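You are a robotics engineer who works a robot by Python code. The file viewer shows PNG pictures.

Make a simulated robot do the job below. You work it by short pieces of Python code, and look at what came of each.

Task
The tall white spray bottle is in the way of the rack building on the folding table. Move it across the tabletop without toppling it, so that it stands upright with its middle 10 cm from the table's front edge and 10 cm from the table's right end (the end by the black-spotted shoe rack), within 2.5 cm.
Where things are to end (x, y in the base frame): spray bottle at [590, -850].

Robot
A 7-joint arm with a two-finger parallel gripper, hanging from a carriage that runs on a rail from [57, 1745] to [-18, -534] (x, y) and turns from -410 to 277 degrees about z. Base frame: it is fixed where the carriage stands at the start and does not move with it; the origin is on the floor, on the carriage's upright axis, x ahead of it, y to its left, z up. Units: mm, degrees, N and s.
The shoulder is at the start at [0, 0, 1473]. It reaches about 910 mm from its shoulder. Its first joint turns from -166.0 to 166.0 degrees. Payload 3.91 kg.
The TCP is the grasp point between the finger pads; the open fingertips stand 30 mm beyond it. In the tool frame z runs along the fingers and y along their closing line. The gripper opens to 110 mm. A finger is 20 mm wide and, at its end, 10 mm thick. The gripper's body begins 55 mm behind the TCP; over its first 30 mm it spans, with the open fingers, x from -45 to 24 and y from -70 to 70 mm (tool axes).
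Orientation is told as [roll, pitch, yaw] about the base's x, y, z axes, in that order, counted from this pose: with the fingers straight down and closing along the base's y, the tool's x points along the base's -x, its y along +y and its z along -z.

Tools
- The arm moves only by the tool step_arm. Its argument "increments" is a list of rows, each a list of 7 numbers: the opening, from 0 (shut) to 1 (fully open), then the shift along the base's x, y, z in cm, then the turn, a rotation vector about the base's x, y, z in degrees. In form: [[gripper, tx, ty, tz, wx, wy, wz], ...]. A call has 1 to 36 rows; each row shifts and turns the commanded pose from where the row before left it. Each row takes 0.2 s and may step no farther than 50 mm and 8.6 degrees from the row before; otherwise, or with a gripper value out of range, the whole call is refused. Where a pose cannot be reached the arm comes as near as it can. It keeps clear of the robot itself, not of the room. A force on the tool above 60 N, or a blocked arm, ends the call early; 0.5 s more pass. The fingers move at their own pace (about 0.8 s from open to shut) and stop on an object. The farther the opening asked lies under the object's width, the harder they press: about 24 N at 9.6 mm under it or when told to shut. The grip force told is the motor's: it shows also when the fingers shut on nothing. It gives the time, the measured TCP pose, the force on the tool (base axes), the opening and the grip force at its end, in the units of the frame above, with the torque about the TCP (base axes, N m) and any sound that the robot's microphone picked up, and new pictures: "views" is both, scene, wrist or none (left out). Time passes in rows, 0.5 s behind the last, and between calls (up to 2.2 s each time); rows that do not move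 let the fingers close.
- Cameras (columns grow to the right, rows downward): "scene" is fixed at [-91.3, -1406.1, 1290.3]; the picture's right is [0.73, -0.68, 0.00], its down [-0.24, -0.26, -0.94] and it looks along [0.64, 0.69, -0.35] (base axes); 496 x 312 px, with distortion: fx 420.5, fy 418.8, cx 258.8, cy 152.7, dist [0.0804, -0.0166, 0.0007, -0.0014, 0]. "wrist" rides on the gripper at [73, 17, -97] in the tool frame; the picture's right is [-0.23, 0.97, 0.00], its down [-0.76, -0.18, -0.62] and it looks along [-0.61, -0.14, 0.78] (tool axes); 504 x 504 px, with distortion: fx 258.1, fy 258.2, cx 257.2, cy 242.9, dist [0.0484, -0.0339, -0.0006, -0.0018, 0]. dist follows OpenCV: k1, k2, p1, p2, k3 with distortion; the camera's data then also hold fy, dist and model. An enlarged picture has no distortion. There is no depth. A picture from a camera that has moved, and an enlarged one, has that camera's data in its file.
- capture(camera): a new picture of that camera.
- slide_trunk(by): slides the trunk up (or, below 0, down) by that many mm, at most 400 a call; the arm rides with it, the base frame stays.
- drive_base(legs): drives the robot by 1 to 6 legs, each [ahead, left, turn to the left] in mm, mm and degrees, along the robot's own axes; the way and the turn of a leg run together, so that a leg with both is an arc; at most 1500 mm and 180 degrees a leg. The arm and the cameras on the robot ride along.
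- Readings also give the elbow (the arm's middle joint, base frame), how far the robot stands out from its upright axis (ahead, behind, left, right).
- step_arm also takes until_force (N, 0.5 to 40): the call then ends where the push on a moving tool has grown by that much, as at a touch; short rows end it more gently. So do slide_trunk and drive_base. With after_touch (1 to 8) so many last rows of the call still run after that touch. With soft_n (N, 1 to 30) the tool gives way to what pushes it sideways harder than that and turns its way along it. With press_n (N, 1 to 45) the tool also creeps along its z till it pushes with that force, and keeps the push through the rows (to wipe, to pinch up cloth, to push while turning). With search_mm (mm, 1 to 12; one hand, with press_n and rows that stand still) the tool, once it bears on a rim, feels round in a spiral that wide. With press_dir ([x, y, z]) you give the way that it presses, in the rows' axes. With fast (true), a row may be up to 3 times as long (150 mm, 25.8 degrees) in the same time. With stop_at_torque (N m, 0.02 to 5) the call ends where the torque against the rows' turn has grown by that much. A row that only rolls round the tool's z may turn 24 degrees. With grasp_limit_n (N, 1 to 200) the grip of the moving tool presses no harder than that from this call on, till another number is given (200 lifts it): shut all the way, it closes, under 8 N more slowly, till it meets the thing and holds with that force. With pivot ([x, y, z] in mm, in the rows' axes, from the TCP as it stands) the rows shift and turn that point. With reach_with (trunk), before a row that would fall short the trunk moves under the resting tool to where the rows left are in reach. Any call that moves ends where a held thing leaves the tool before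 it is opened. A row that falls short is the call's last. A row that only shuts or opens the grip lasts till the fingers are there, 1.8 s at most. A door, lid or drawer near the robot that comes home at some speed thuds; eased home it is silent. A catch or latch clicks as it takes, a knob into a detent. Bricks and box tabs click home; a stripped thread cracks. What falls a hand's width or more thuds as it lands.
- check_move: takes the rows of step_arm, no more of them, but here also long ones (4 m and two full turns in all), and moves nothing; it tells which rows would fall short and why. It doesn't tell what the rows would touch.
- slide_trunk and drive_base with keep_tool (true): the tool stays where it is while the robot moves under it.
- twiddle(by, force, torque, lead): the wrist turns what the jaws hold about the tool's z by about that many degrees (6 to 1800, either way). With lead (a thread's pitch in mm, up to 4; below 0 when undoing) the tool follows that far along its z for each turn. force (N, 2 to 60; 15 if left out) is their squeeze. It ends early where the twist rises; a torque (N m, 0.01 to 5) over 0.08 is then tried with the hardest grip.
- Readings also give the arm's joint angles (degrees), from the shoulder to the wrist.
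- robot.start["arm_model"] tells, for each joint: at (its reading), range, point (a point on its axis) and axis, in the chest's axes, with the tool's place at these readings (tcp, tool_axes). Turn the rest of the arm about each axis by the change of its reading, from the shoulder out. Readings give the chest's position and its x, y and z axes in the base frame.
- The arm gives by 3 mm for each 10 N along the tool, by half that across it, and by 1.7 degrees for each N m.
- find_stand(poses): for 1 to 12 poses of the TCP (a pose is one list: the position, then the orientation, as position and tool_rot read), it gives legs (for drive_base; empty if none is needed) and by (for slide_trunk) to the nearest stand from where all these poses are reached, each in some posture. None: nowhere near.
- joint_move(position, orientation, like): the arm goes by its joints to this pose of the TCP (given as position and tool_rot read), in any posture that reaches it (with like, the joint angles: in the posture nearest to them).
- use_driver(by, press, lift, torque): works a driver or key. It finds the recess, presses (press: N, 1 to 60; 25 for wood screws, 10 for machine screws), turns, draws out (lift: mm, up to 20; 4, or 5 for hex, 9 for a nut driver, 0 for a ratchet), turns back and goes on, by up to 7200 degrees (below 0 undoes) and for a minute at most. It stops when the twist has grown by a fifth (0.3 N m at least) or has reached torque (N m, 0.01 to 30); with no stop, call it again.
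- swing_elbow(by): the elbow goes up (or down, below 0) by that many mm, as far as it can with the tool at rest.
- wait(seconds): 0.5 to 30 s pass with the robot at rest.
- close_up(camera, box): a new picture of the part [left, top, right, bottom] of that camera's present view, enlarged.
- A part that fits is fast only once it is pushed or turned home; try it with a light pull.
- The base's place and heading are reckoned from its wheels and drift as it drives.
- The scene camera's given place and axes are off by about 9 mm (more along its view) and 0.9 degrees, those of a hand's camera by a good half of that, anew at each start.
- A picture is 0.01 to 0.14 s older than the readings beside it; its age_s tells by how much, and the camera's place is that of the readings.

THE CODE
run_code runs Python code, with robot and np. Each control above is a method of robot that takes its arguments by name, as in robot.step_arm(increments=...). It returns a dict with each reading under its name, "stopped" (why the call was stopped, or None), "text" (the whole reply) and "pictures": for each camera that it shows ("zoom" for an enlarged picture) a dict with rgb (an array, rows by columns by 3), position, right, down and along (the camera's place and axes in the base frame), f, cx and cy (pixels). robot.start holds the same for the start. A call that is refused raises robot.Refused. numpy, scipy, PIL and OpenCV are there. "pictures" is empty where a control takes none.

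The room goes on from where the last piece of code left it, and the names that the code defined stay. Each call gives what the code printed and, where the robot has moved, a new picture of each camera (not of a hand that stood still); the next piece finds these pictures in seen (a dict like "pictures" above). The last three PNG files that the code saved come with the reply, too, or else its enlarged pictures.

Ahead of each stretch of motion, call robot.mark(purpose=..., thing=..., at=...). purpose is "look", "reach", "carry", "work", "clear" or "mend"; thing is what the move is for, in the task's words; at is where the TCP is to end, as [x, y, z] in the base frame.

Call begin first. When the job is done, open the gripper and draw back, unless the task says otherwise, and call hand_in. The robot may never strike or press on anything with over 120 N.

Request:
begin()

```text
The code runs in /workdir/runs/start0.
time: 0.0
position: [-31.6, -542.2, 1096.9]
tool_rot: [0.0, 0.1, -0.1]
ft_force: [0.9, -0.1, -0.5]
wrist_torque: [0.01, 0.0, -0.04]
width: 110.0
grip_force: 0.1
joint angles: [105.4, 32.1, -17.6, 84.2, 10.2, -114.8, -86.1]
elbow: [-47.1, -213.9, 1190.7]
trunk travel left (down, up): [-395.0, 185.0]
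robot x, y, heading: [-0.7, 1.5, -0.0]
stands out: [329.0, 132.0, 94.0, 612.0]
chest position: [0.5, -0.2, 1473.8]
chest axes: [[1.0, 0.0, 0.0], [0.0, 1.0, 0.0], [0.0, 0.0, 1.0]]
at 0 s; pictures: scene, wrist
```

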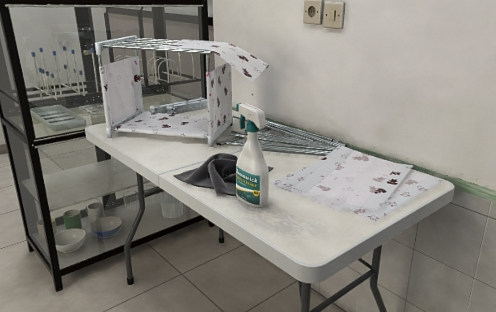

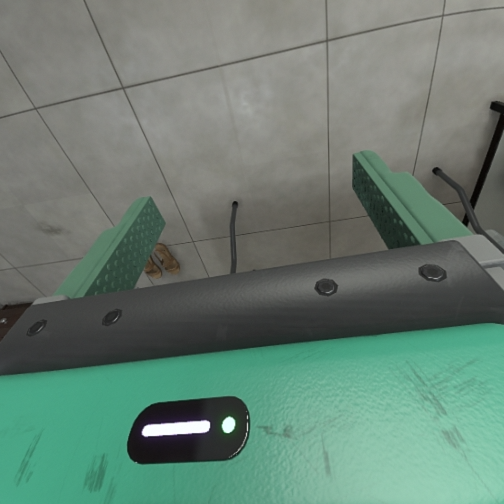

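```python
s=robot.start
for k,v in s.items():
    if k!='pictures': print(k,v)
for k,p in s['pictures'].items():
    print(k,{a:b for a,b in p.items() if a!='rgb'})
from PIL import Image
z=robot.close_up(camera='scene',box=[190,90,330,220]); Z1=z['pictures']['zoom']; print({a:b for a,b in Z1.items() if a!='rgb'},Z1['rgb'].shape)
z=robot.close_up(camera='scene',box=[230,130,480,312]); Z2=z['pictures']['zoom']; print({a:b for a,b in Z2.items() if a!='rgb'},Z2['rgb'].shape)
z=robot.close_up(camera='scene',box=[0,0,496,312]); Z3=z['pictures']['zoom']; print({a:b for a,b in Z3.items() if a!='rgb'},Z3['rgb'].shape)
```

```text
stopped None
text time: 0.0
position: [-31.6, -542.2, 1096.9]
tool_rot: [0.0, 0.1, -0.1]
ft_force: [0.9, -0.1, -0.5]
wrist_torque: [0.01, 0.0, -0.04]
width: 110.0
grip_force: 0.1
joint angles: [105.4, 32.1, -17.6, 84.2, 10.2, -114.8, -86.1]
elbow: [-47.1, -213.9, 1190.7]
trunk travel left (down, up): [-395.0, 185.0]
robot x, y, heading: [-0.7, 1.5, -0.0]
stands out: [329.0, 132.0, 94.0, 612.0]
chest position: [0.5, -0.2, 1473.8]
chest axes: [[1.0, 0.0, 0.0], [0.0, 1.0, 0.0], [0.0, 0.0, 1.0]]
time 0.0
position [-31.6, -542.2, 1096.9]
tool_rot [0.0, 0.1, -0.1]
ft_force [0.9, -0.1, -0.5]
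wrist_torque [0.01, 0.0, -0.04]
width 110.0
grip_force 0.1
joint angles [105.4, 32.1, -17.6, 84.2, 10.2, -114.8, -86.1]
elbow [-47.1, -213.9, 1190.7]
trunk travel left (down, up) [-395.0, 185.0]
robot x, y, heading [-0.7, 1.5, -0.0]
stands out [329.0, 132.0, 94.0, 612.0]
chest position [0.5, -0.2, 1473.8]
chest axes [[1.0, 0.0, 0.0], [0.0, 1.0, 0.0], [0.0, 0.0, 1.0]]
arm_model {'at': [105.37, 32.11, -17.57, 84.21, 10.16, -114.76, -86.09], 'range': [[-164.0, 164.0], [-66.0, 124.0], [-147.0, 147.0], [2.0, 147.0], [-164.0, 164.0], [-115.0, 115.0], [-172.0, 172.0]], 'point': [[0.0, 0.0, 102.8], [0.0, 0.0, 0.0], [-15.0, -54.7, -90.3], [-47.2, -214.5, -282.2], [-45.9, -330.2, -269.6], [-31.3, -542.4, -171.5], [-31.3, -542.4, -241.5]], 'axis': [[0.0, 0.0, -1.0], [-0.9642, 0.2651, 0.0], [-0.1409, -0.5125, -0.8471], [-0.987, 0.0061, 0.1605], [0.0624, -0.906, 0.4187], [-0.9976, -0.0686, 0.0003], [-0.0003, 0.0001, -1.0]], 'slides': [False, False, False, False, False, False, False], 'tcp': [-31.3, -542.3, -376.5], 'tool_axes': [[-1.0, -0.0004, 0.0003], [-0.0004, 1.0, 0.0001], [-0.0003, 0.0001, -1.0]]}
scene {'position': array([  -91.3, -1406.1,  1290.3]), 'right': array([ 0.7324, -0.6809,  0.    ]), 'down': array([-0.238 , -0.256 , -0.9369]), 'along': array([ 0.6379,  0.6862, -0.3495]), 'f': 420.5, 'cx': 258.8, 'cy': 152.7, 'fy': 418.8, 'dist': array([ 0.0804, -0.0166,  0.0007, -0.0014,  0.    ]), 'model': 'radial', 'age_s': 0.051}
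wrist {'position': array([-104.4, -524.7, 1193.9]), 'right': array([ 2.273e-01,  9.738e-01, -1.000e-04]), 'down': array([ 0.7624, -0.1778,  0.6222]), 'along': array([ 0.6058, -0.1414, -0.7829]), 'f': 258.1, 'cx': 257.2, 'cy': 242.9, 'fy': 258.2, 'dist': array([ 0.0484, -0.0339, -0.0006, -0.0018,  0.    ]), 'model': 'radial', 'age_s': 0.042}
{'position': array([  -91.3, -1406.1,  1290.3]), 'right': array([ 0.7324, -0.6809,  0.    ]), 'down': array([-0.238 , -0.256 , -0.9369]), 'along': array([ 0.6379,  0.6862, -0.3495]), 'f': 1005.8, 'cx': 245.0, 'cy': 150.3, 'age_s': 0.051} (312, 496, 3)
{'position': array([  -91.3, -1406.1,  1290.3]), 'right': array([ 0.7324, -0.6809,  0.    ]), 'down': array([-0.238 , -0.256 , -0.9369]), 'along': array([ 0.6379,  0.6862, -0.3495]), 'f': 724.8, 'cx': 85.4, 'cy': 39.1, 'age_s': 0.051} (312, 496, 3)
{'position': array([  -91.3, -1406.1,  1290.3]), 'right': array([ 0.7324, -0.6809,  0.    ]), 'down': array([-0.238 , -0.256 , -0.9369]), 'along': array([ 0.6379,  0.6862, -0.3495]), 'f': 422.8, 'cx': 254.7, 'cy': 152.6, 'age_s': 0.051} (312, 496, 3)
at 0 s; pictures: 002_zoom.png, 003_zoom.png, 004_zoom.png
```

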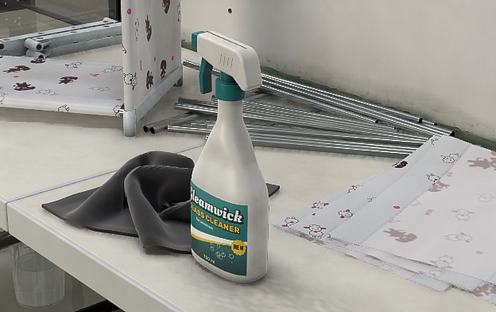

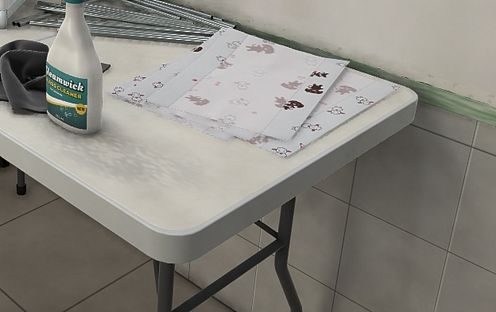

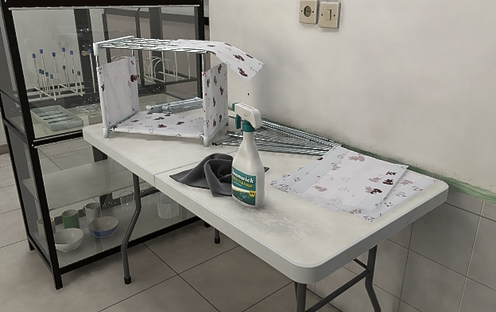

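```python
import cv2
def ray(p,u,v):
    if 'dist' in p:
        K=np.array([[p['f'],0,p['cx']],[0,p['fy'],p['cy']],[0,0,1]])
        x,y=cv2.undistortPoints(np.array([[[u,v]]],float),K,np.array(p['dist']))[0,0]
    else:
        x,y=(u-p['cx'])/p['f'],(v-p['cy'])/p['f']
    d=p['along']+x*p['right']+y*p['down']; return d/np.linalg.norm(d)
def atz(p,u,v,z):
    d=ray(p,u,v); return p['position']+d*(z-p['position'][2])/d[2]
def proj(p,P):
    q=np.array(P,float)-p['position']; c=np.array([q@p['right'],q@p['down'],q@p['along']])
    if 'dist' in p:
        K=np.array([[p['f'],0,p['cx']],[0,p['fy'],p['cy']],[0,0,1]])
        return cv2.projectPoints(c[None],np.zeros(3),np.zeros(3),K,np.array(p['dist']))[0][0,0]
    return np.array([p['cx']+p['f']*c[0]/c[2],p['cy']+p['f']*c[1]/c[2]])
def zoom(cam,box,name,k=2):
    z=robot.close_up(camera=cam,box=box)['pictures']['zoom']
    im=Image.fromarray(z['rgb']); im.resize((im.width*k,im.height*k),Image.LANCZOS).save(name)
    z2=dict(z); z2['f']=z['f']*k; z2['cx']=(z['cx']+.5)*k-.5; z2['cy']=(z['cy']+.5)*k-.5
    z2['rgb']=np.array(Image.open(name))
    return z2
A=zoom('scene',[210,95,293,147],'a.png')
B=zoom('scene',[195,142,306,212],'b.png')
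C=zoom('scene',[240,160,478,310],'c.png')
for zt in (700,740,760,800):
    print(zt,[atz(Z2,u,v,zt).round() for u,v in [(0,135),(140,226),(205,226),(410,103),(75,125)]],atz(Z3,86,133,zt).round())
```

```text
700 [array([ 557., -493.,  700.]), array([ 540., -838.,  700.]), array([ 605., -899.,  700.]), array([1200., -916.,  700.]), array([ 677., -553.,  700.])] [597. 464. 700.]
740 [array([ 513., -555.,  740.]), array([ 497., -876.,  740.]), array([ 558., -933.,  740.]), array([1112., -949.,  740.]), array([ 625., -611.,  740.])] [550. 337. 740.]
760 [array([ 491., -586.,  760.]), array([ 475., -896.,  760.]), array([ 534., -950.,  760.]), array([1068., -966.,  760.]), array([ 599., -640.,  760.])] [527. 274. 760.]
800 [array([ 447., -647.,  800.]), array([ 433., -934.,  800.]), array([ 487., -985.,  800.]), array([ 981., -999.,  800.]), array([ 547., -697.,  800.])] [480. 147. 800.]
at 0 s; pictures: a.png, b.png, c.png
```

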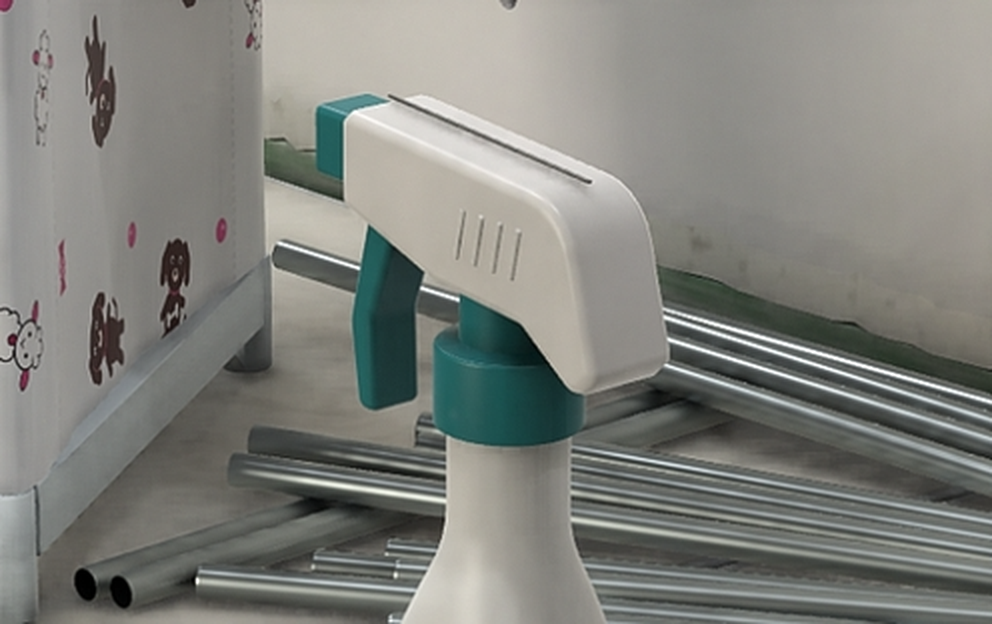

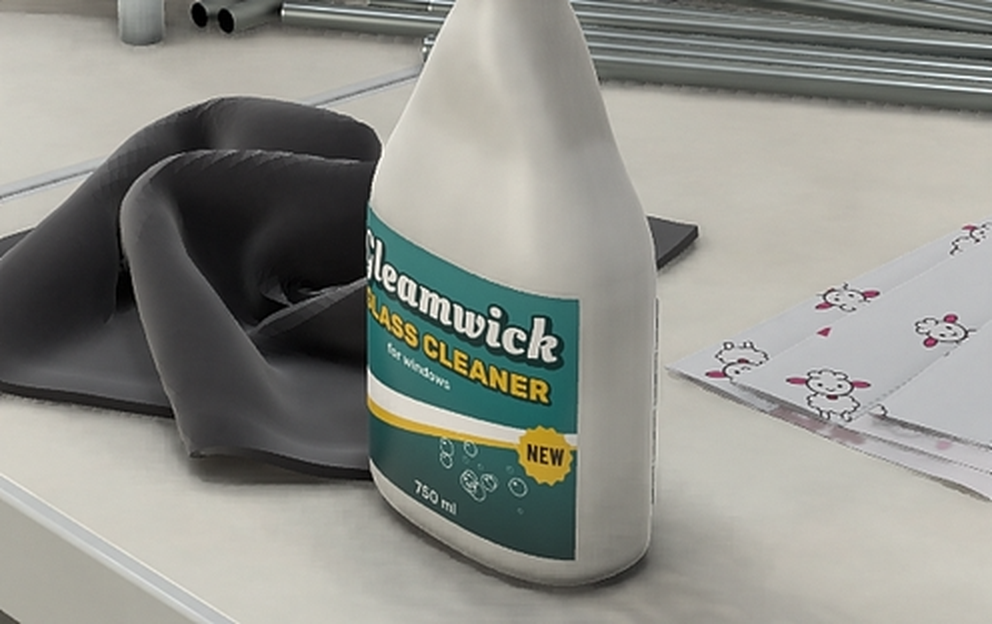

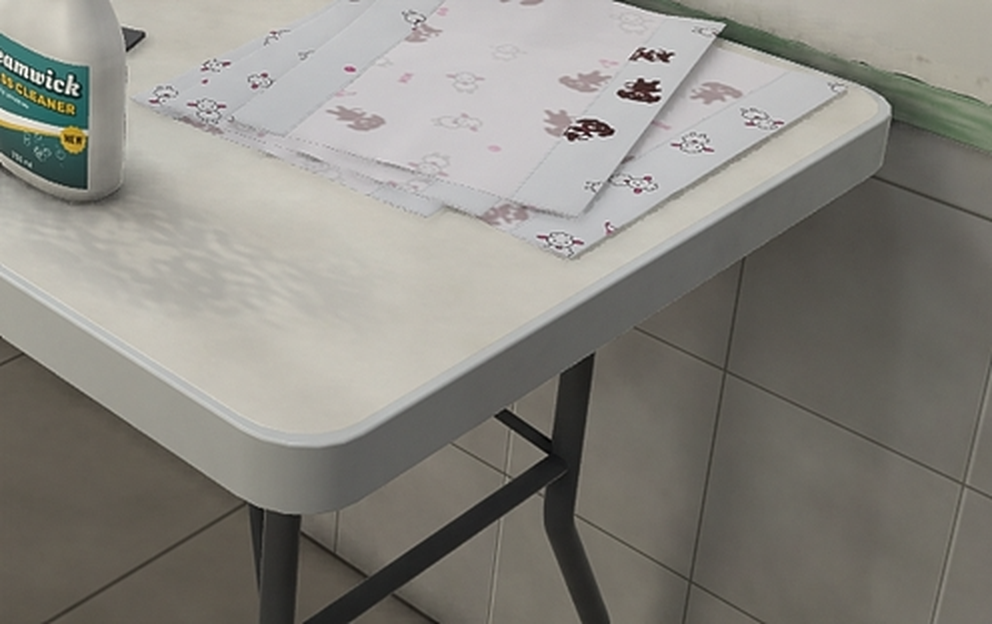

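```python
np.set_printoptions(suppress=True,precision=1)
S=s['pictures']['scene']; W0=s['pictures']['wrist']
print('foot',atz(S,130,282,5),atz(W0,437,170,5)); print('foot2',atz(W0,235,203,5))
for zt in (735,745,755):
    f=[atz(C,u,v,zt) for u,v in [(0,270),(230,420)]]; r=[atz(C,u,v,zt) for u,v in [(375,428),(880,124)]]
    T=np.array([590,-850,zt])
    dl=lambda a,b:np.linalg.norm(np.cross(b-a,T-a))/np.linalg.norm(b-a)
    print(zt,f,r,dl(*f),dl(*r))
    b=atz(B,512,528,zt); print(' base',b)
    rng=np.linalg.norm((b-A['position'])[:2])
    def atr(p,u,v):
        d=ray(p,u,v); return p['position']+d*rng/np.linalg.norm(d[:2])
    print(' collar bottom',atr(A,509,422),'top',atr(A,509,348),'dia',np.linalg.norm(atr(A,434,400)-atr(A,584,400)))
    top=atr(A,509,147); print(' top',top)
    a1,a2=atz(A,390,96,top[2]),atz(A,590,182,top[2]); print(' seam',a1,a2,np.degrees(np.arctan2(*(a1-a2)[1::-1])))
    print(' nozzle',atz(A,340,99,top[2]-3))
print(robot.find_stand(poses=[[620,-605,1000,0,0,90],[590,-850,1000,0,0,90],[590,-850,1100,0,0,90],[620,-605,1100,0,0,90]])['text'])
```

```text
foot [607.5 242.7   5. ] [579.8 193.9   5. ]
foot2 [ 529.7 -791.9    5. ]
735 [array([ 521.8, -669.1,  735. ]), array([ 509.8, -873.6,  735. ])] [array([ 561., -931.,  735.]), array([1129.5, -947.4,  735. ])] 78.69765320300448 81.82300975961192
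 base [ 635.  -597.4  735. ]
 collar bottom [ 636.4 -598.6  949.9] top [ 636.5 -598.7  967.3] dia 33.88135304182386
 top [ 636.7 -598.9 1013.7]
 seam [ 648.4 -545.  1013.7] [ 629.1 -633.4 1013.7] 77.66142862528255
 nozzle [ 646.  -529.9 1010.7]
745 [array([ 510.8, -682.3,  745. ]), array([ 499. , -883.2,  745. ])] [array([ 549.2, -939.6,  745. ]), array([1107.5, -955.6,  745. ])] 88.94119561243795 90.71279221190001
 base [ 621.9 -611.9  745. ]
 collar bottom [ 623.3 -613.2  956. ] top [ 623.4 -613.2  973.1] dia 33.271208020361236
 top [ 623.6 -613.4 1018.7]
 seam [ 635.1 -560.5 1018.7] [ 616.1 -647.3 1018.7] 77.66142862528257
 nozzle [ 632.8 -545.5 1015.7]
755 [array([ 499.7, -695.6,  755. ]), array([ 488.1, -892.7,  755. ])] [array([ 537.5, -948.1,  755. ]), array([1085.5, -963.9,  755. ])] 99.18473802187138 99.602574664188
 base [ 608.9 -626.5  755. ]
 collar bottom [ 610.2 -627.7  962.1] top [ 610.3 -627.8  978.9] dia 32.66106299889837
 top [ 610.5 -627.9 1023.7]
 seam [ 621.8 -576.  1023.7] [ 603.1 -661.2 1023.7] 77.66142862528257
 nozzle [ 619.7 -561.1 1020.7]
legs: None
by: None
at 0 s; pictures: scene, wrist
```

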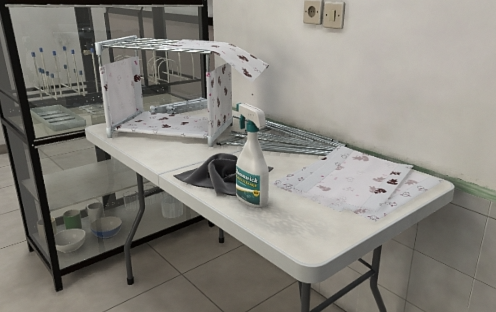

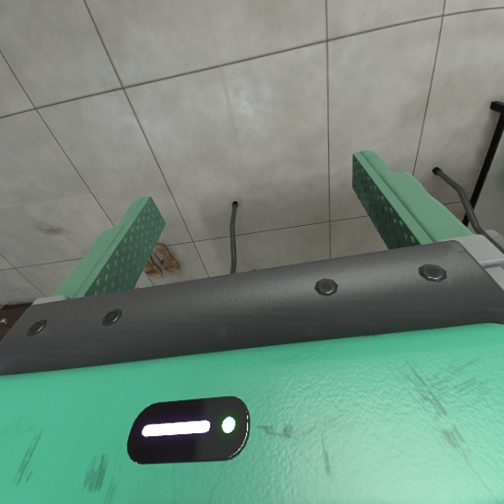

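```python
from scipy.spatial.transform import Rotation as Rot
R0=np.diag([-1.,1,-1])
def Rm(rpy): return Rot.from_euler('xyz',rpy,degrees=True).as_matrix()@R0
print(Rm([0,15,78]).round(2).tolist())
for t,y2 in [(0,90),(10,90),(15,78),(15,90),(15,110),(20,90),(20,110),(25,90),(25,120)]:
    r=robot.find_stand(poses=[[610,-628,985,0,t,78],[590,-850,985,0,t,y2],[590,-840,1070,0,t,y2],[610,-620,1070,0,t,78]])
    print(t,y2,r['text'].replace('\n',' '))
print(robot.find_stand(poses=[[610,-628,985,0,0,78]])['text'])
print(robot.find_stand(poses=[[590,-850,985,0,0,78]])['text'])
```

```text
[[-0.2, -0.98, -0.05], [-0.94, 0.21, -0.25], [0.26, -0.0, -0.97]]
0 90 legs: None by: None
10 90 legs: None by: None
15 78 legs: None by: None
15 90 legs: [[-17.4, -531.0, 0.0]] by: -300.0
15 110 legs: [[-17.4, -531.0, 0.0]] by: -200.0
20 90 legs: [[-17.4, -531.0, 0.0]] by: -200.0
20 110 legs: [[-17.4, -531.0, 0.0]] by: -200.0
25 90 legs: [[-17.4, -531.0, 0.0]] by: -200.0
25 120 legs: [[-17.4, -531.0, 0.0]] by: -200.0
legs: [[-17.4, -531.0, 0.0]]
by: -200.0
legs: None
by: None
at 0 s; pictures: scene, wrist
```

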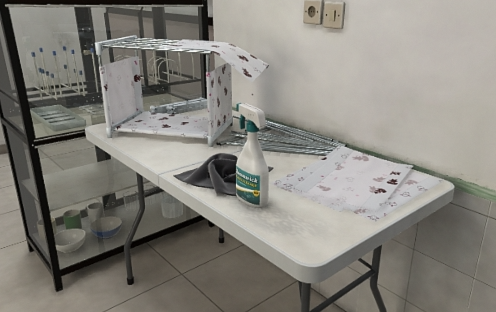

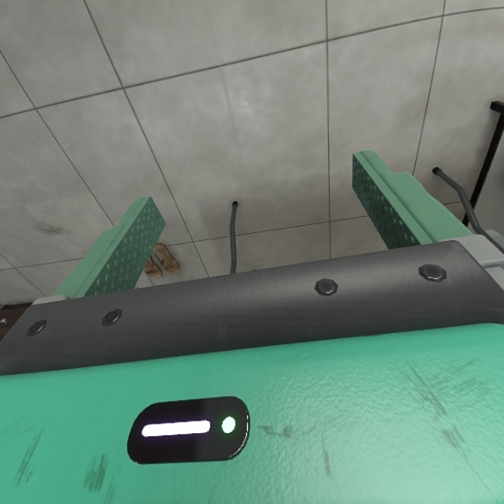

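```python
for n,(u,v) in dict(nearpost=(211,146),leftpost=(109,137),backpost=(229,130),cloth1=(174,176),cloth2=(217,196),cloth3=(273,168),sheet1=(271,184),sheet2=(376,221),sheet3=(343,212)).items():
    print(n,atz(S,u,v,755))
for t,y2 in [(20,78),(20,90),(20,100),(22,90)]:
    r=robot.find_stand(poses=[[610,-628,985,0,t,78],[590,-850,985,0,t,y2],[590,-830,1060,0,t,y2],[615,-605,1060,0,t,78]])
    print(t,y2,r['text'].replace('\n',' '))
```

```text
nearpost [ 802.5 -177.8  755. ]
leftpost [570.  185.5 755. ]
backpost [981.9 -65.3 755. ]
cloth1 [ 545.7 -327.5  755. ]
cloth2 [ 557.5 -533.5  755. ]
cloth3 [ 821. -494.  755.]
sheet1 [ 727.2 -580.   755. ]
sheet2 [ 765.6 -918.6  755. ]
sheet3 [ 742.9 -834.4  755. ]
20 78 legs: None by: None
20 90 legs: [[-17.4, -531.0, 0.0]] by: -200.0
20 100 legs: [[-17.4, -531.0, 0.0]] by: -200.0
22 90 legs: [[-17.4, -531.0, 0.0]] by: -200.0
at 0 s; pictures: scene, wrist
```

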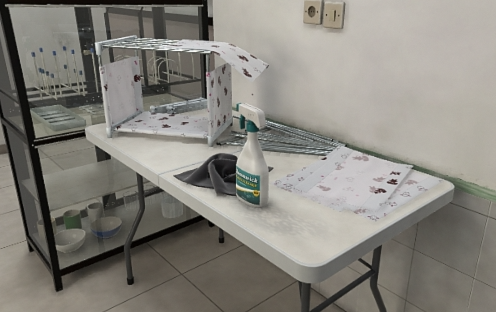

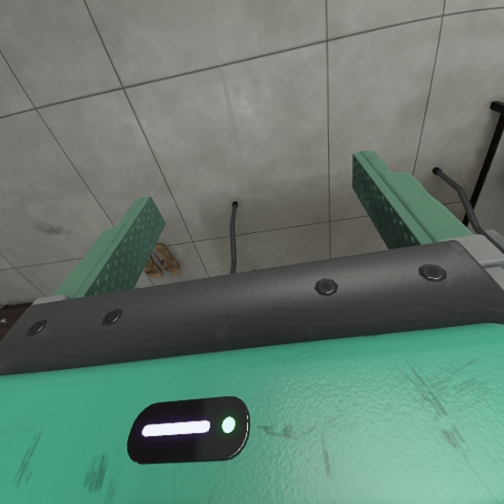

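```python
robot.mark(purpose='reach',thing='spray bottle',at=[610,-628,985])
r=robot.drive_base(legs=[[-17.4,-531,75]]); print(r['text'])
```

```text
time: 3.7
position: [499.4, -579.9, 1096.2]
tool_rot: [0.0, 0.0, 74.0]
ft_force: [0.0, 0.9, 0.1]
wrist_torque: [0.01, -0.05, 0.02]
width: 110.0
grip_force: 0.1
joint angles: [105.4, 32.1, -17.6, 84.2, 10.1, -114.8, -86.1]
elbow: [180.1, -506.0, 1191.1]
trunk travel left (down, up): [-395.0, 185.0]
robot x, y, heading: [-11.1, -403.1, 74.0]
stands out: [329.0, 132.0, 94.0, 612.0]
chest position: [-13.3, -399.6, 1473.1]
chest axes: [[0.2747, 0.9615, 0.0], [-0.9615, 0.2747, 0.0], [0.0, 0.0, 1.0]]
cut short: leg 1
at 4 s; pictures: scene, wrist
```

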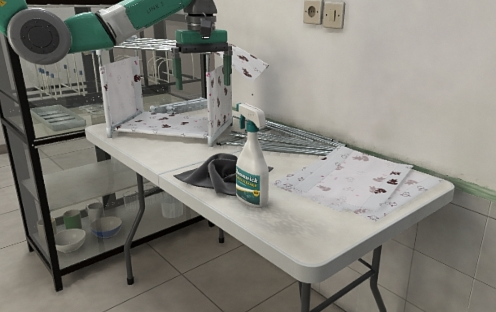

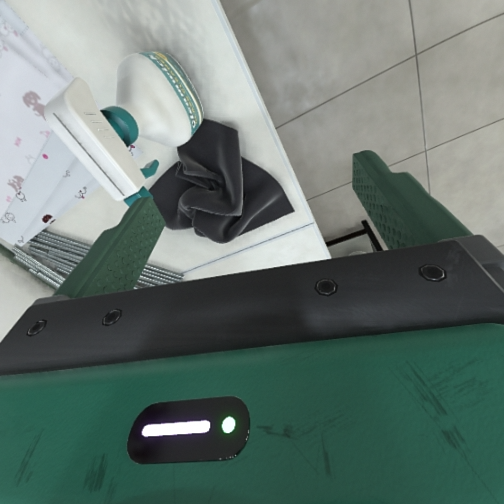

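```python
W1=seen['wrist']; print({a:b for a,b in W1.items() if a!='rgb'})
D=zoom('wrist',[35,35,215,215],'d.png')
E=zoom('scene',[160,20,290,130],'e.png')
F=zoom('wrist',[100,0,380,280],'f.png')
print(robot.find_stand(poses=[[610,-628,985,0,20,78],[590,-850,985,0,20,100],[590,-830,1060,0,20,100],[615,-605,1060,0,20,78]])['text'])
```

```text
{'position': array([ 462.6, -645.9, 1193.7]), 'right': array([-0.9,  0.5,  0. ]), 'down': array([0.4, 0.7, 0.6]), 'along': array([ 0.3,  0.5, -0.8]), 'f': 258.1, 'cx': 257.2, 'cy': 242.9, 'fy': 258.2, 'dist': array([ 0., -0., -0., -0.,  0.]), 'model': 'radial', 'age_s': 0.038}
legs: [[-126.7, -31.8, 0.0]]
by: -200.0
at 4 s; pictures: scene, wrist, d.png, e.png, f.png
```

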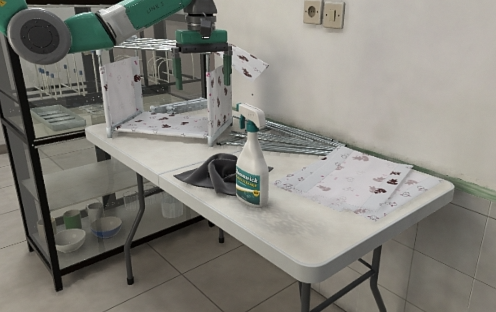

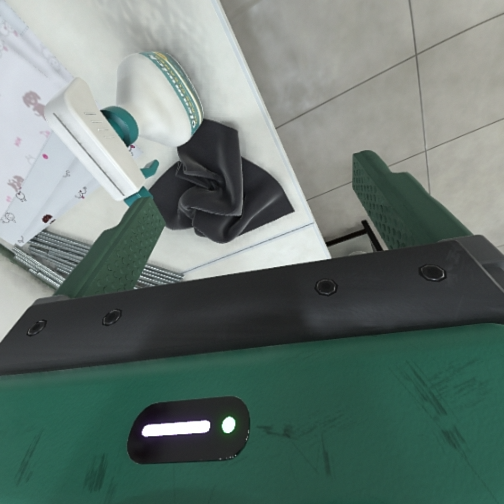

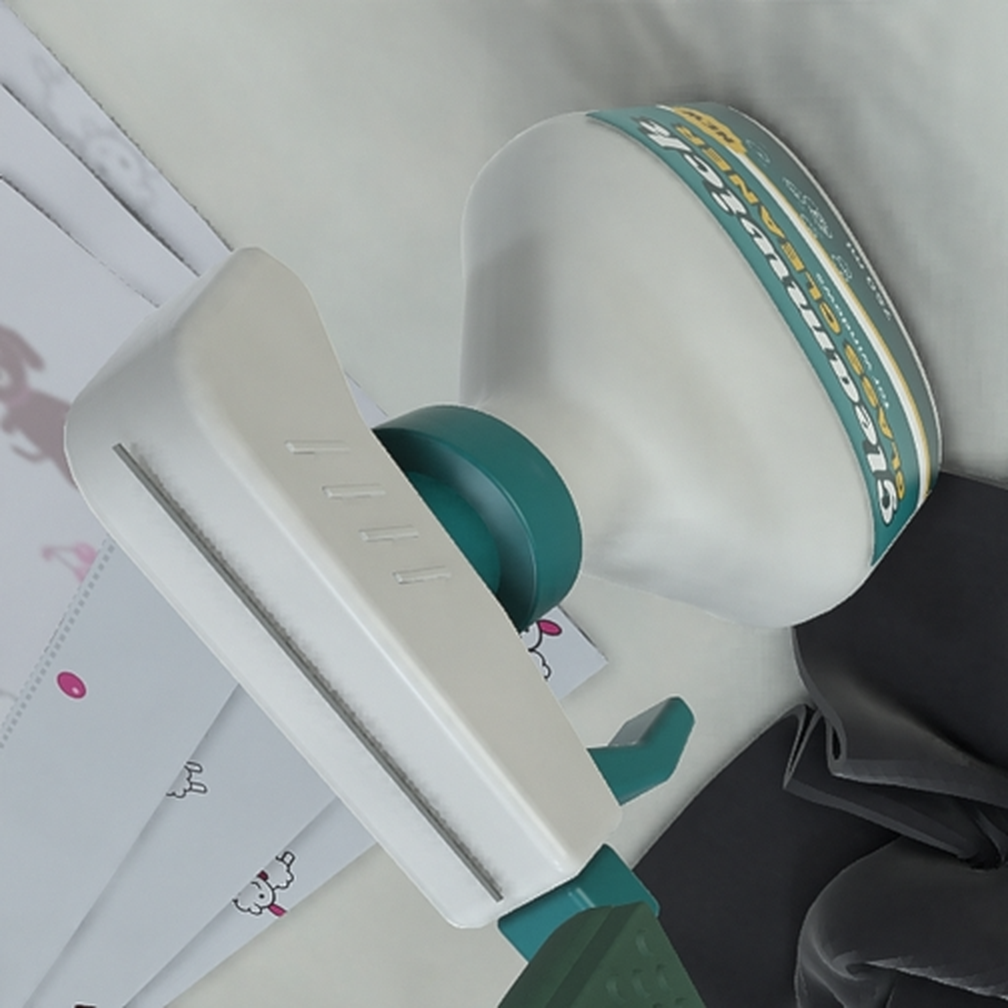

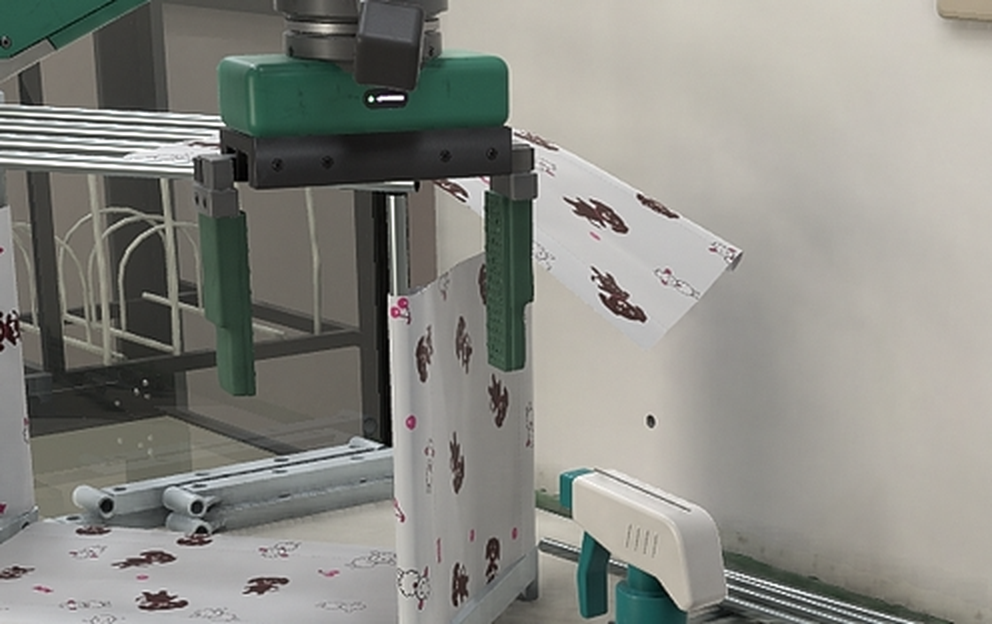

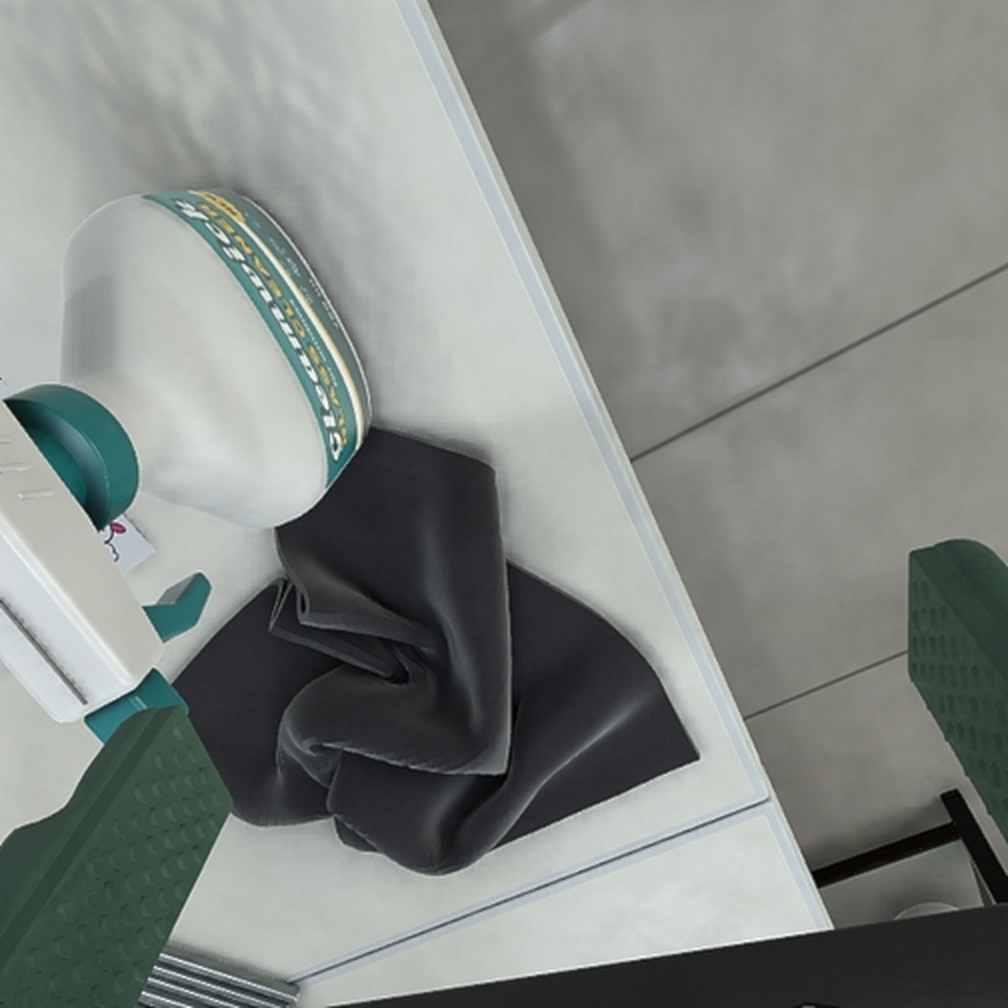

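```python
np.set_printoptions(suppress=True,precision=2)
from scipy.optimize import least_squares
P=np.array(r['position']); Rt=Rm(r['tool_rot'])
tips=[(P+Rt@[0,60,30],(236,391)),(P+Rt@[0,-60,30],(506,367))]
for X,uv in tips: print(X,proj(E,X),uv)
def adj(p,x):
    q=dict(p); Rr=Rot.from_rotvec(np.radians(x[:3])).as_matrix()
    for k in('right','down','along'): q[k]=Rr@p[k]
    q['position']=p['position']+x[3:6]; return q
def tri(obs):
    M=np.zeros((3,3));b=np.zeros(3)
    for p,uv in obs:
        d=ray(p,*uv);N=np.eye(3)-np.outer(d,d);M+=N;b+=N@p['position']
    X=np.linalg.solve(M,b)
    return X,np.concatenate([np.cross(ray(p,*uv),X-p['position']) for p,uv in obs])
pairs=dict(seamF=((A,(390,96)),(D,(499,898))),seamB=((A,(590,182)),(D,(118,446))),
 rib1=((A,(519,231)),(D,(288,447))),rib4=((A,(464,212)),(D,(395,578))),
 sheet=((B,(667,370)),(D,(608,660))),label=((B,(579,298)),(D,(587,114))),cloth=((B,(190,456)),(F,(494,467))),cloth2=((Z1,(41,207)),(F,(699,759))))
def res(x):
    o=[x[:3]/.6,x[3:6]/6,x[6:9]/.4,x[9:12]/3]
    for X,uv in tips: o.append((proj(adj(E,x[:6]),X)-uv)/3)
    for a,b in pairs.values(): o.append(tri([(adj(a[0],x[:6]),a[1]),(adj(b[0],x[6:]),b[1])])[1]/1.)
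    for X,uv in [(P+Rt@[10,55,30],(371,151)),(P+Rt@[-10,55,30],(353,154))][:0]: o.append((proj(adj(W1,x[6:]),X)-uv)/3)
    return np.concatenate(o)
x=least_squares(res,np.zeros(12)).x; print(x)
pts={}
for n,(a,b) in pairs.items():
    X0,e0=tri([a,b]); X,e=tri([(adj(a[0],x[:6]),a[1]),(adj(b[0],x[6:]),b[1])]); pts[n]=X; print(n,X0,np.linalg.norm(e0).round(1),X,np.linalg.norm(e).round(1))
d=pts['seamF']-pts['seamB']; print(np.degrees(np.arctan2(d[1],d[0])),np.linalg.norm(d))
Aa=adj(A,x[:6]); nrm=np.array([d[1],-d[0],0]);nrm/=np.linalg.norm(nrm)
def onpl(p,u,v,off=0):
    dd=ray(p,u,v); return p['position']+dd*((pts['seamB']+off*nrm-p['position'])@nrm)/(dd@nrm)
print('collar top',onpl(Aa,509,348),'bottom',onpl(Aa,509,422),'base',onpl(adj(B,x[:6]),512,528))
print('shroud low edge',onpl(Aa,470,298,-14),onpl(Aa,520,322,-14),'trigger',onpl(Aa,420,266,7))
for X in [(10,55,30),(-10,55,30),(10,-55,30),(-10,-55,30)]: print(X,proj(W1,P+Rt@X))
```

```text
[ 441.72 -563.36 1066.2 ] [246.97 434.19] (236, 391)
[ 557.08 -596.44 1066.2 ] [512.51 406.32] (506, 367)
[-0.79  0.33 -0.21  0.33  2.68 -3.31  0.29 -0.09  0.31 -1.64  1.58  3.55]
seamF [ 584.42 -616.51 1036.02] 3.1 [ 599.58 -607.46 1014.53] 0.2
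seamB [ 587.59 -673.59 1026.62] 5.1 [ 597.97 -671.74 1008.85] 0.1
rib1 [ 576.52 -665.18 1017.44] 3.7 [ 586.54 -662.77  998.76] 0.1
rib4 [ 576.15 -649.2  1018.7 ] 3.0 [ 587.26 -645.08  999.04] 0.3
sheet [ 694.9  -605.98  774.95] 1.7 [ 711.76 -597.28  745.51] 1.0
label [ 575.99 -691.18  863.52] 1.1 [ 583.15 -690.27  842.56] 0.6
cloth [ 539.22 -560.24  779.82] 5.5 [ 546.64 -551.72  752.97] 0.5
cloth2 [ 519.74 -382.36  777.33] 11.9 [ 528.5  -361.47  746.41] 1.0
88.56626886375567 64.55271704984214
collar top [ 598.61 -646.32  967.07] bottom [ 598.61 -646.31  950.5 ] base [ 598.64 -645.12  745.18]
shroud low edge [ 584.52 -649.65  981.75] [ 584.12 -665.61  980.21] trigger [ 606.55 -608.73  975.42]
(10, 55, 30) [357.2  169.24]
(-10, 55, 30) [356.79 202.82]
(10, -55, 30) [159.08 211.25]
(-10, -55, 30) [174.06 238.36]
at 4 s; pictures: none, as the robot has not moved
```

```python
def path(p0,rpy0,wps,rpy1,g0,g1,n,rot_end=1.0):
    from scipy.special import comb
    ctrl=np.array([p0]+list(wps),float); m=len(ctrl)-1
    t=np.linspace(0,1,400); cur=sum(comb(m,i)*((1-t)**(m-i)*t**i)[:,None]*ctrl[i] for i in range(m+1))
    L=np.r_[0,np.cumsum(np.linalg.norm(np.diff(cur,axis=0),axis=1))]
    u=np.linspace(0,1,n+1); e=u*u*(3-2*u)
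    Q=np.stack([np.interp(e*L[-1],L,cur[:,k]) for k in range(3)],1)
    rv=np.degrees(Rot.from_matrix(Rm(rpy1)@Rm(rpy0).T).as_rotvec())
    w=np.clip(u/rot_end,0,1); w=w*w*(3-2*w)
    return [[float(g0+(g1-g0)*e[i+1]),*map(float,(Q[i+1]-Q[i])/10),*map(float,rv*(w[i+1]-w[i]))] for i in range(n)],Q
rows,Q=path(r['position'],r['tool_rot'],[[585,-605,1096],[599.5,-620,1062]],[0,20,88],1,0.7,9)
print(Q)
print(robot.check_move(increments=rows)['text'])
```

```text
[[ 499.4  -579.9  1096.2 ]
 [ 503.29 -581.05 1096.17]
 [ 513.69 -584.17 1095.91]
 [ 528.67 -588.85 1094.97]
 [ 546.23 -594.7  1092.73]
 [ 564.21 -601.28 1088.53]
 [ 580.23 -608.07 1081.89]
 [ 591.83 -614.18 1073.29]
 [ 597.85 -618.45 1065.36]
 [ 599.5  -620.   1062.  ]]
every row is in reach
at 4 s; pictures: scene, wrist
```

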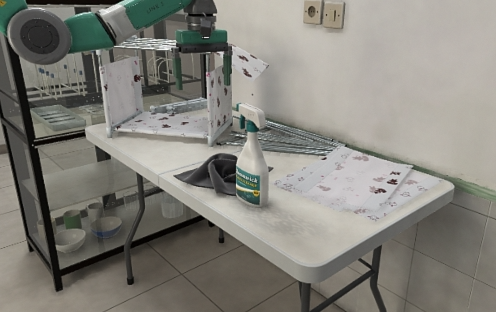

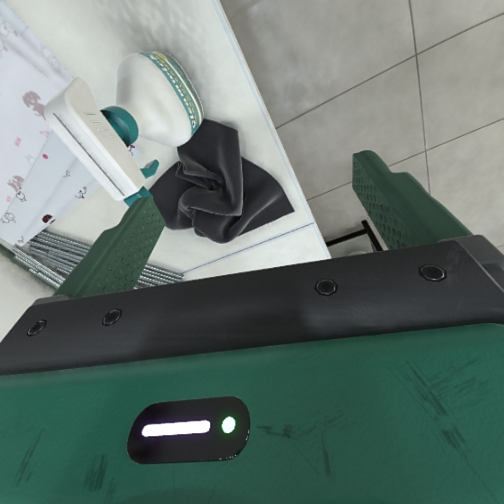

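```python
robot.mark(purpose='reach',thing='spray bottle',at=[599,-646,992])
rows,Q=path(r['position'],r['tool_rot'],[[585,-605,1096],[599.5,-618,1068]],[0,20,88],1,0.7,7)
r1=r
r=robot.step_arm(increments=rows); print(r['text'])
```

```text
time: 5.8
position: [598.7, -620.8, 1068.5]
tool_rot: [0.2, 19.9, 88.1]
ft_force: [0.5, -0.2, 0.3]
wrist_torque: [0.0, 0.04, -0.01]
width: 76.3
grip_force: 0.0
joint angles: [98.9, 49.3, -26.7, 49.2, 0.1, -93.9, -94.4]
elbow: [258.1, -507.2, 1266.3]
joints allow a turn about the tool's z of: [280.0, -90.0]
trunk travel left (down, up): [-395.0, 185.0]
robot x, y, heading: [-11.2, -403.3, 74.0]
stands out: [329.0, 99.0, 94.0, 704.0]
chest position: [-13.4, -399.7, 1473.1]
chest axes: [[0.2744, 0.9616, 0.0], [-0.9616, 0.2744, 0.0], [0.0, 0.0, 1.0]]
at 6 s; pictures: scene, wrist
```

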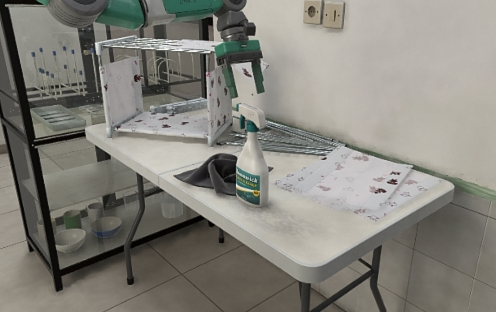

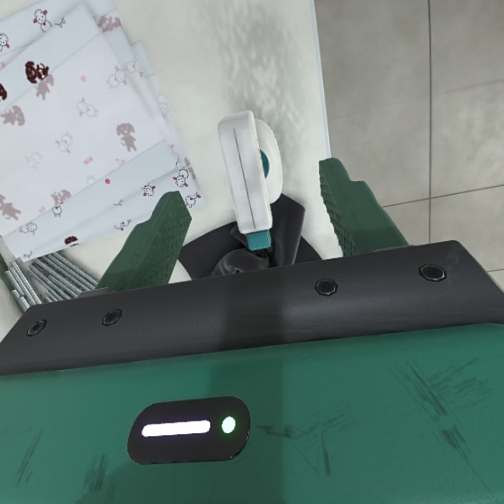

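```python
r2=r; W2=seen['wrist']
G=zoom('wrist',[160,90,350,280],'g.png')
H=zoom('scene',[190,35,300,135],'h.png')
I=zoom('wrist',[0,0,340,280],'i.png')
for n in ('seamF','seamB','sheet','cloth'): print(n,proj(G,pts[n]))
```

```text
seamF [555.76 740.19]
seamB [441.12 213.74]
sheet [265.92 614.34]
cloth [798.79 636.56]
at 6 s; pictures: g.png, h.png, i.png
```

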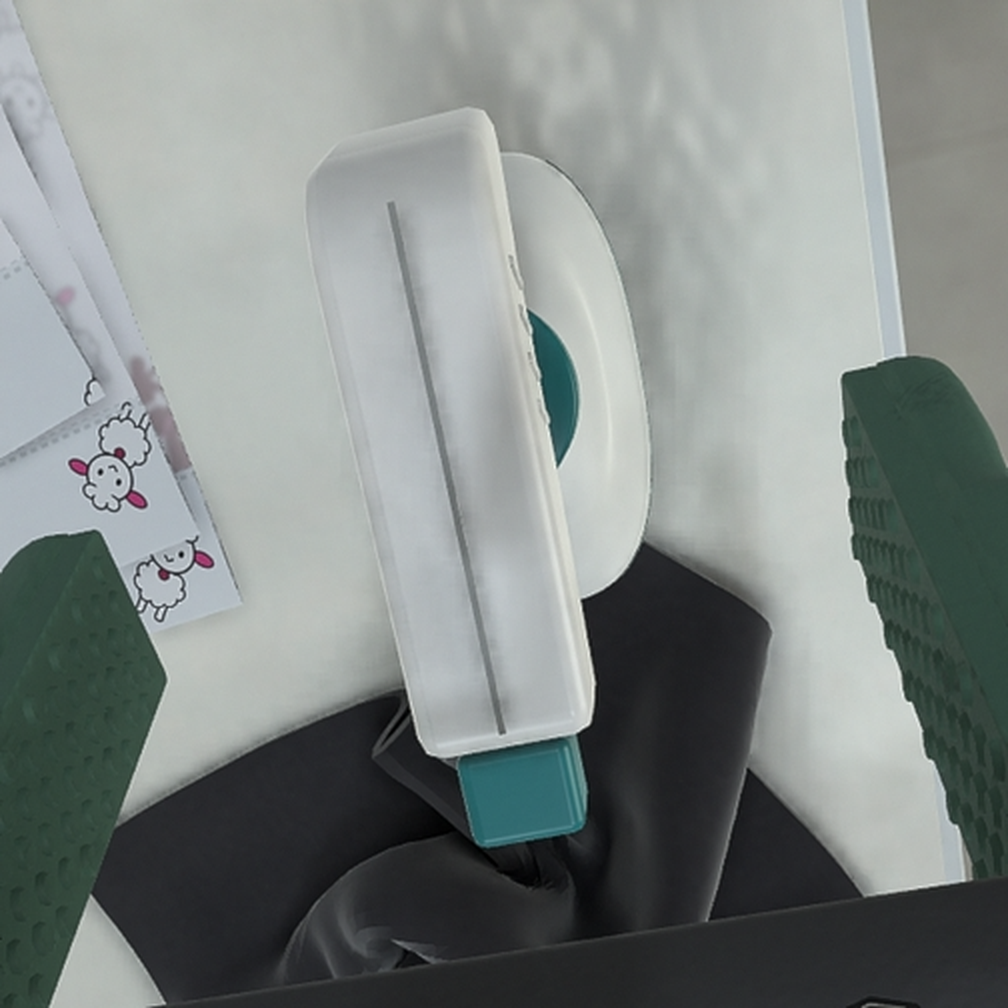

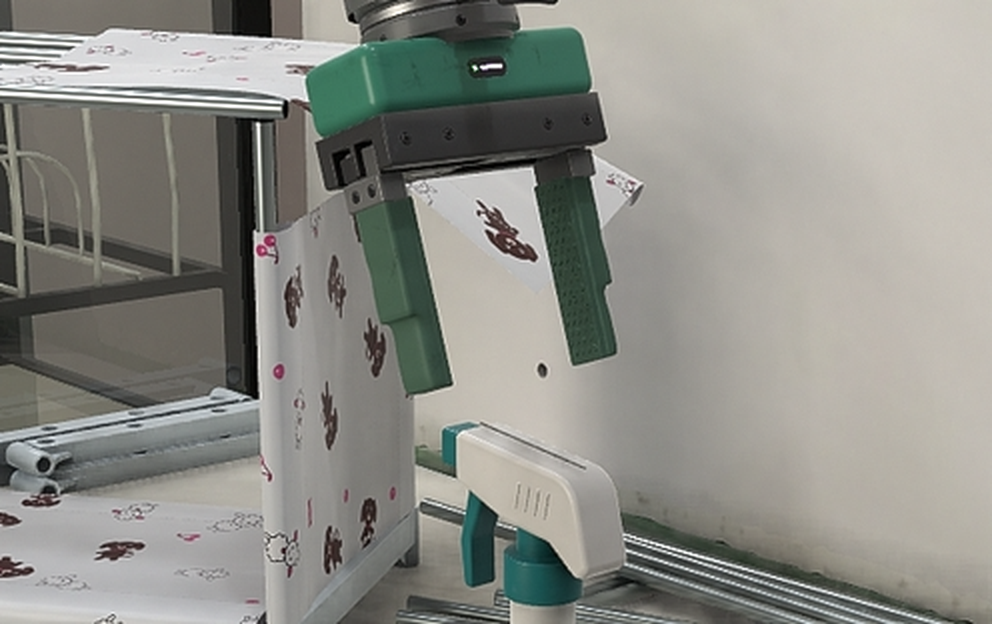

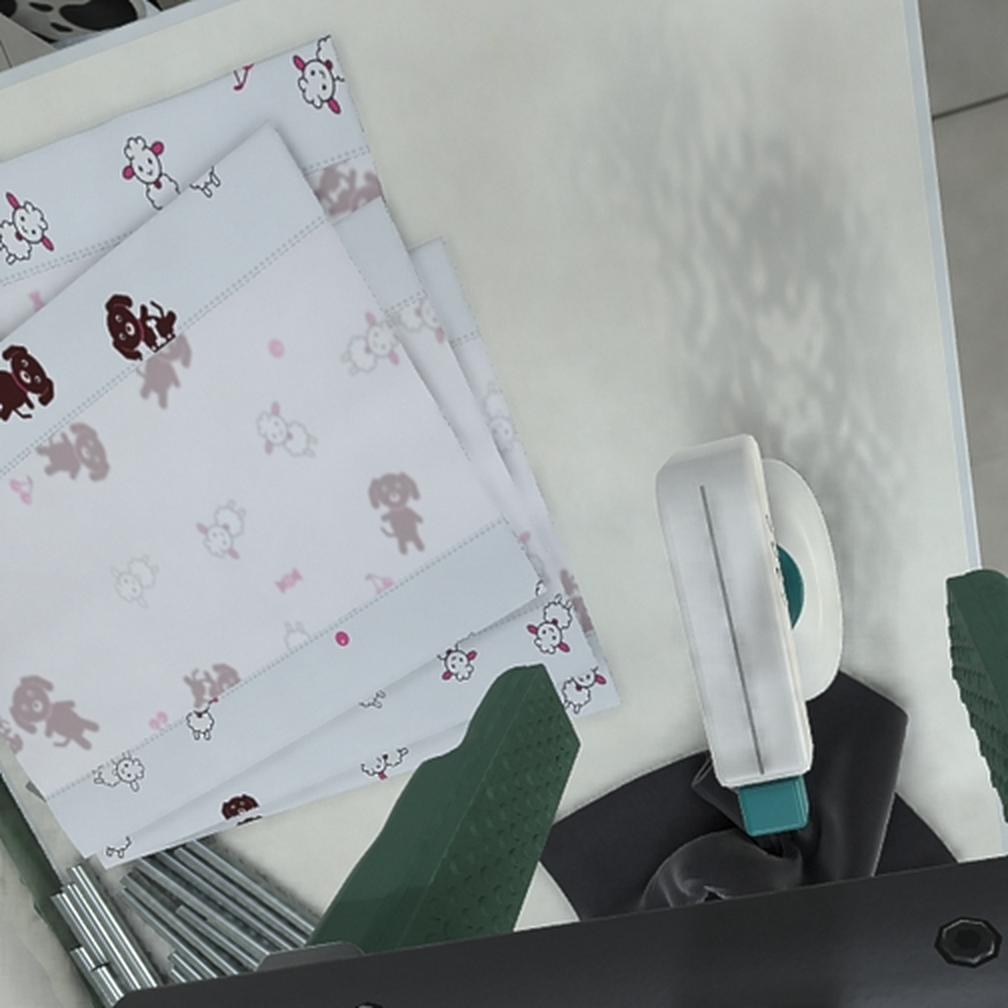

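```python
def pose(r): return np.array(r['position'],float),Rm(r['tool_rot'])
def adjw(p,r,x):
    Rt=pose(r)[1]; return adj(p,np.r_[Rt@x[:3],Rt@x[3:6]])
def cam(o,x): return adj(o[0],x[:6]) if o[1] is None else adjw(o[0],o[1],x[6:12])
obs=dict(seamF=[(A,None,(390,96)),(D,r1,(499,898)),(G,r2,(502,734))],seamB=[(A,None,(590,182)),(D,r1,(118,446)),(G,r2,(391,203))],
 rib1=[(A,None,(519,231)),(D,r1,(288,447))],rib4=[(A,None,(464,212)),(D,r1,(395,578))],
 sheet=[(B,None,(667,370)),(D,r1,(608,660)),(G,r2,(242,605))],label=[(B,None,(579,298)),(D,r1,(587,114))],
 cloth=[(B,None,(190,456)),(F,r1,(494,467)),(G,r2,(770,628))],cloth2=[(Z1,None,(41,207)),(F,r1,(699,759))],
 sheet2=[(C,None,(568,260)),(I,r2,(332,35))],sheet3=[(C,None,(426,217)),(I,r2,(441,238))],sheet4=[(C,None,(578,216)),(I,r2,(270,124))],dot=[(C,None,(350,69)),(I,r2,(342,639)),(D,r1,(72,685))])
screwsW=[(432,272),(326,287),(112,317),(37,327)]
screwsS=[(E,r1,[(277,164),(327,162),(445,156),(492,154)]),(H,r2,[(405,138),(449,134),(548,124),(587,120)])]
def T(r,v): P,Rt=pose(r); return P+Rt@np.array(v,float)
def res(x):
    o=[x[:3]/.7,x[3:6]/8,x[6:9]/.4,x[9:12]/3]
    xf,zf,sx,sz,y1,y2=x[12:18]
    o.append([(xf-10)/2,(zf-30)/2,(sx-22)/5,(sz+68)/10])
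    for p,rr,v,uv in [(G,r2,(xf,-38.15,zf),(100,531)),(G,r2,(xf,38.15,zf),(843,374)),(G,r2,(-xf,-38.15,zf),(166,680)),(F,r1,(xf,55,zf),(910,552)),(F,r1,(xf,-55,zf),(182,710)),(F,r1,(-xf,-55,zf),(232,803))]:
        o.append((proj(cam((p,rr),x),T(rr,v))-uv)/10)
    sc=[(sx,y1,sz),(sx,y2,sz),(sx,-y2,sz),(sx,-y1,sz)]
    for v,uv in zip(sc,screwsW): o.append((proj(cam((W2,r2),x),T(r2,v))-uv)/2)
    for p,rr,uvs in screwsS:
        for v,uv in zip(sc,uvs): o.append((proj(adj(p,x[:6]),T(rr,v))-uv)/2.5)
    for p,rr,v,uv in [(E,r1,(0,60,zf),(236,391)),(E,r1,(0,-60,zf),(506,367)),(H,r2,(0,43,zf),(428,388)),(H,r2,(0,-43,zf),(594,358))]:
        o.append((proj(adj(p,x[:6]),T(rr,v))-uv)/3)
    for ob in obs.values(): o.append(tri([(cam(q,x),q[2]) for q in ob])[1])
    return np.concatenate(o)
sol=least_squares(res,np.r_[np.zeros(12),10,30,22,-68,50,28]); x=sol.x; print(x,sol.cost)
for n,ob in obs.items():
    X,e=tri([(cam(q,x),q[2]) for q in ob]); pts[n]=X; print(n,X,np.linalg.norm(e).round(1))
d=pts['seamF']-pts['seamB']; print(np.degrees(np.arctan2(d[1],d[0])),np.linalg.norm(d))
Aa=adj(A,x[:6]); nrm=np.array([d[1],-d[0],0]);nrm/=np.linalg.norm(nrm)
print('collar top',onpl(Aa,509,348),'bottom',onpl(Aa,509,422),'base',onpl(adj(B,x[:6]),512,528))
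print('shroud low edge',onpl(Aa,470,298,-13),onpl(Aa,520,322,-13),'trigger',onpl(Aa,420,266,7))
zt=pts['sheet'][2]-1
Ia=cam((I,r2),x);Ca=adj(C,x[:6])
print('front',atz(Ia,917,0,zt-5),atz(Ia,982,560,zt-5),atz(Ca,230,424,zt-5));print('end',atz(Ia,0,72,zt-5),atz(Ia,215,0,zt-5),atz(Ca,375,432,zt-5))
Ga=cam((G,r2),x); print('head width',np.linalg.norm(atz(Ga,358,460,1006)-atz(Ga,540,425,1006)))
```

```text
[ -1.02   0.04  -0.17  -3.35  -0.67  -2.95   0.65  -0.42  -0.58  -4.78
   2.74  -2.51   9.7   30.62  22.03 -62.95  45.93  25.19] 16.87822012077773
seamF [ 604.67 -602.22 1011.91] 0.6
seamB [ 602.75 -667.81 1006.67] 0.3
rib1 [ 591.01 -658.92  996.49] 0.1
rib4 [ 591.73 -641.    996.67] 0.2
sheet [ 721.33 -591.31  739.4 ] 1.1
label [ 589.21 -686.82  838.4 ] 0.3
cloth [ 553.27 -546.46  746.34] 1.0
cloth2 [ 533.95 -354.09  739.37] 0.5
sheet2 [ 760.72 -930.83  740.55] 0.4
sheet3 [ 739.37 -841.09  740.86] 0.7
sheet4 [ 806.04 -907.57  743.48] 1.4
dot [ 876.57 -667.74  742.83] 0.7
88.32344276367903 65.82939901957117
collar top [ 603.5  -642.29  964.4 ] bottom [ 603.49 -642.45  947.71] base [ 603.47 -643.28  741.05]
shroud low edge [ 590.44 -644.21  978.62] [ 589.96 -660.49  977.17] trigger [ 611.62 -604.08  972.66]
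front [ 490.32 -870.75  733.4 ] [ 497.08 -622.49  733.4 ] [ 493.29 -898.54  733.4 ]
end [ 938.68 -970.21  733.4 ] [ 815.02 -963.81  733.4 ] [ 544.26 -954.    733.4 ]
head width 23.73785067039202
at 6 s; pictures: none, as the robot has not moved
```

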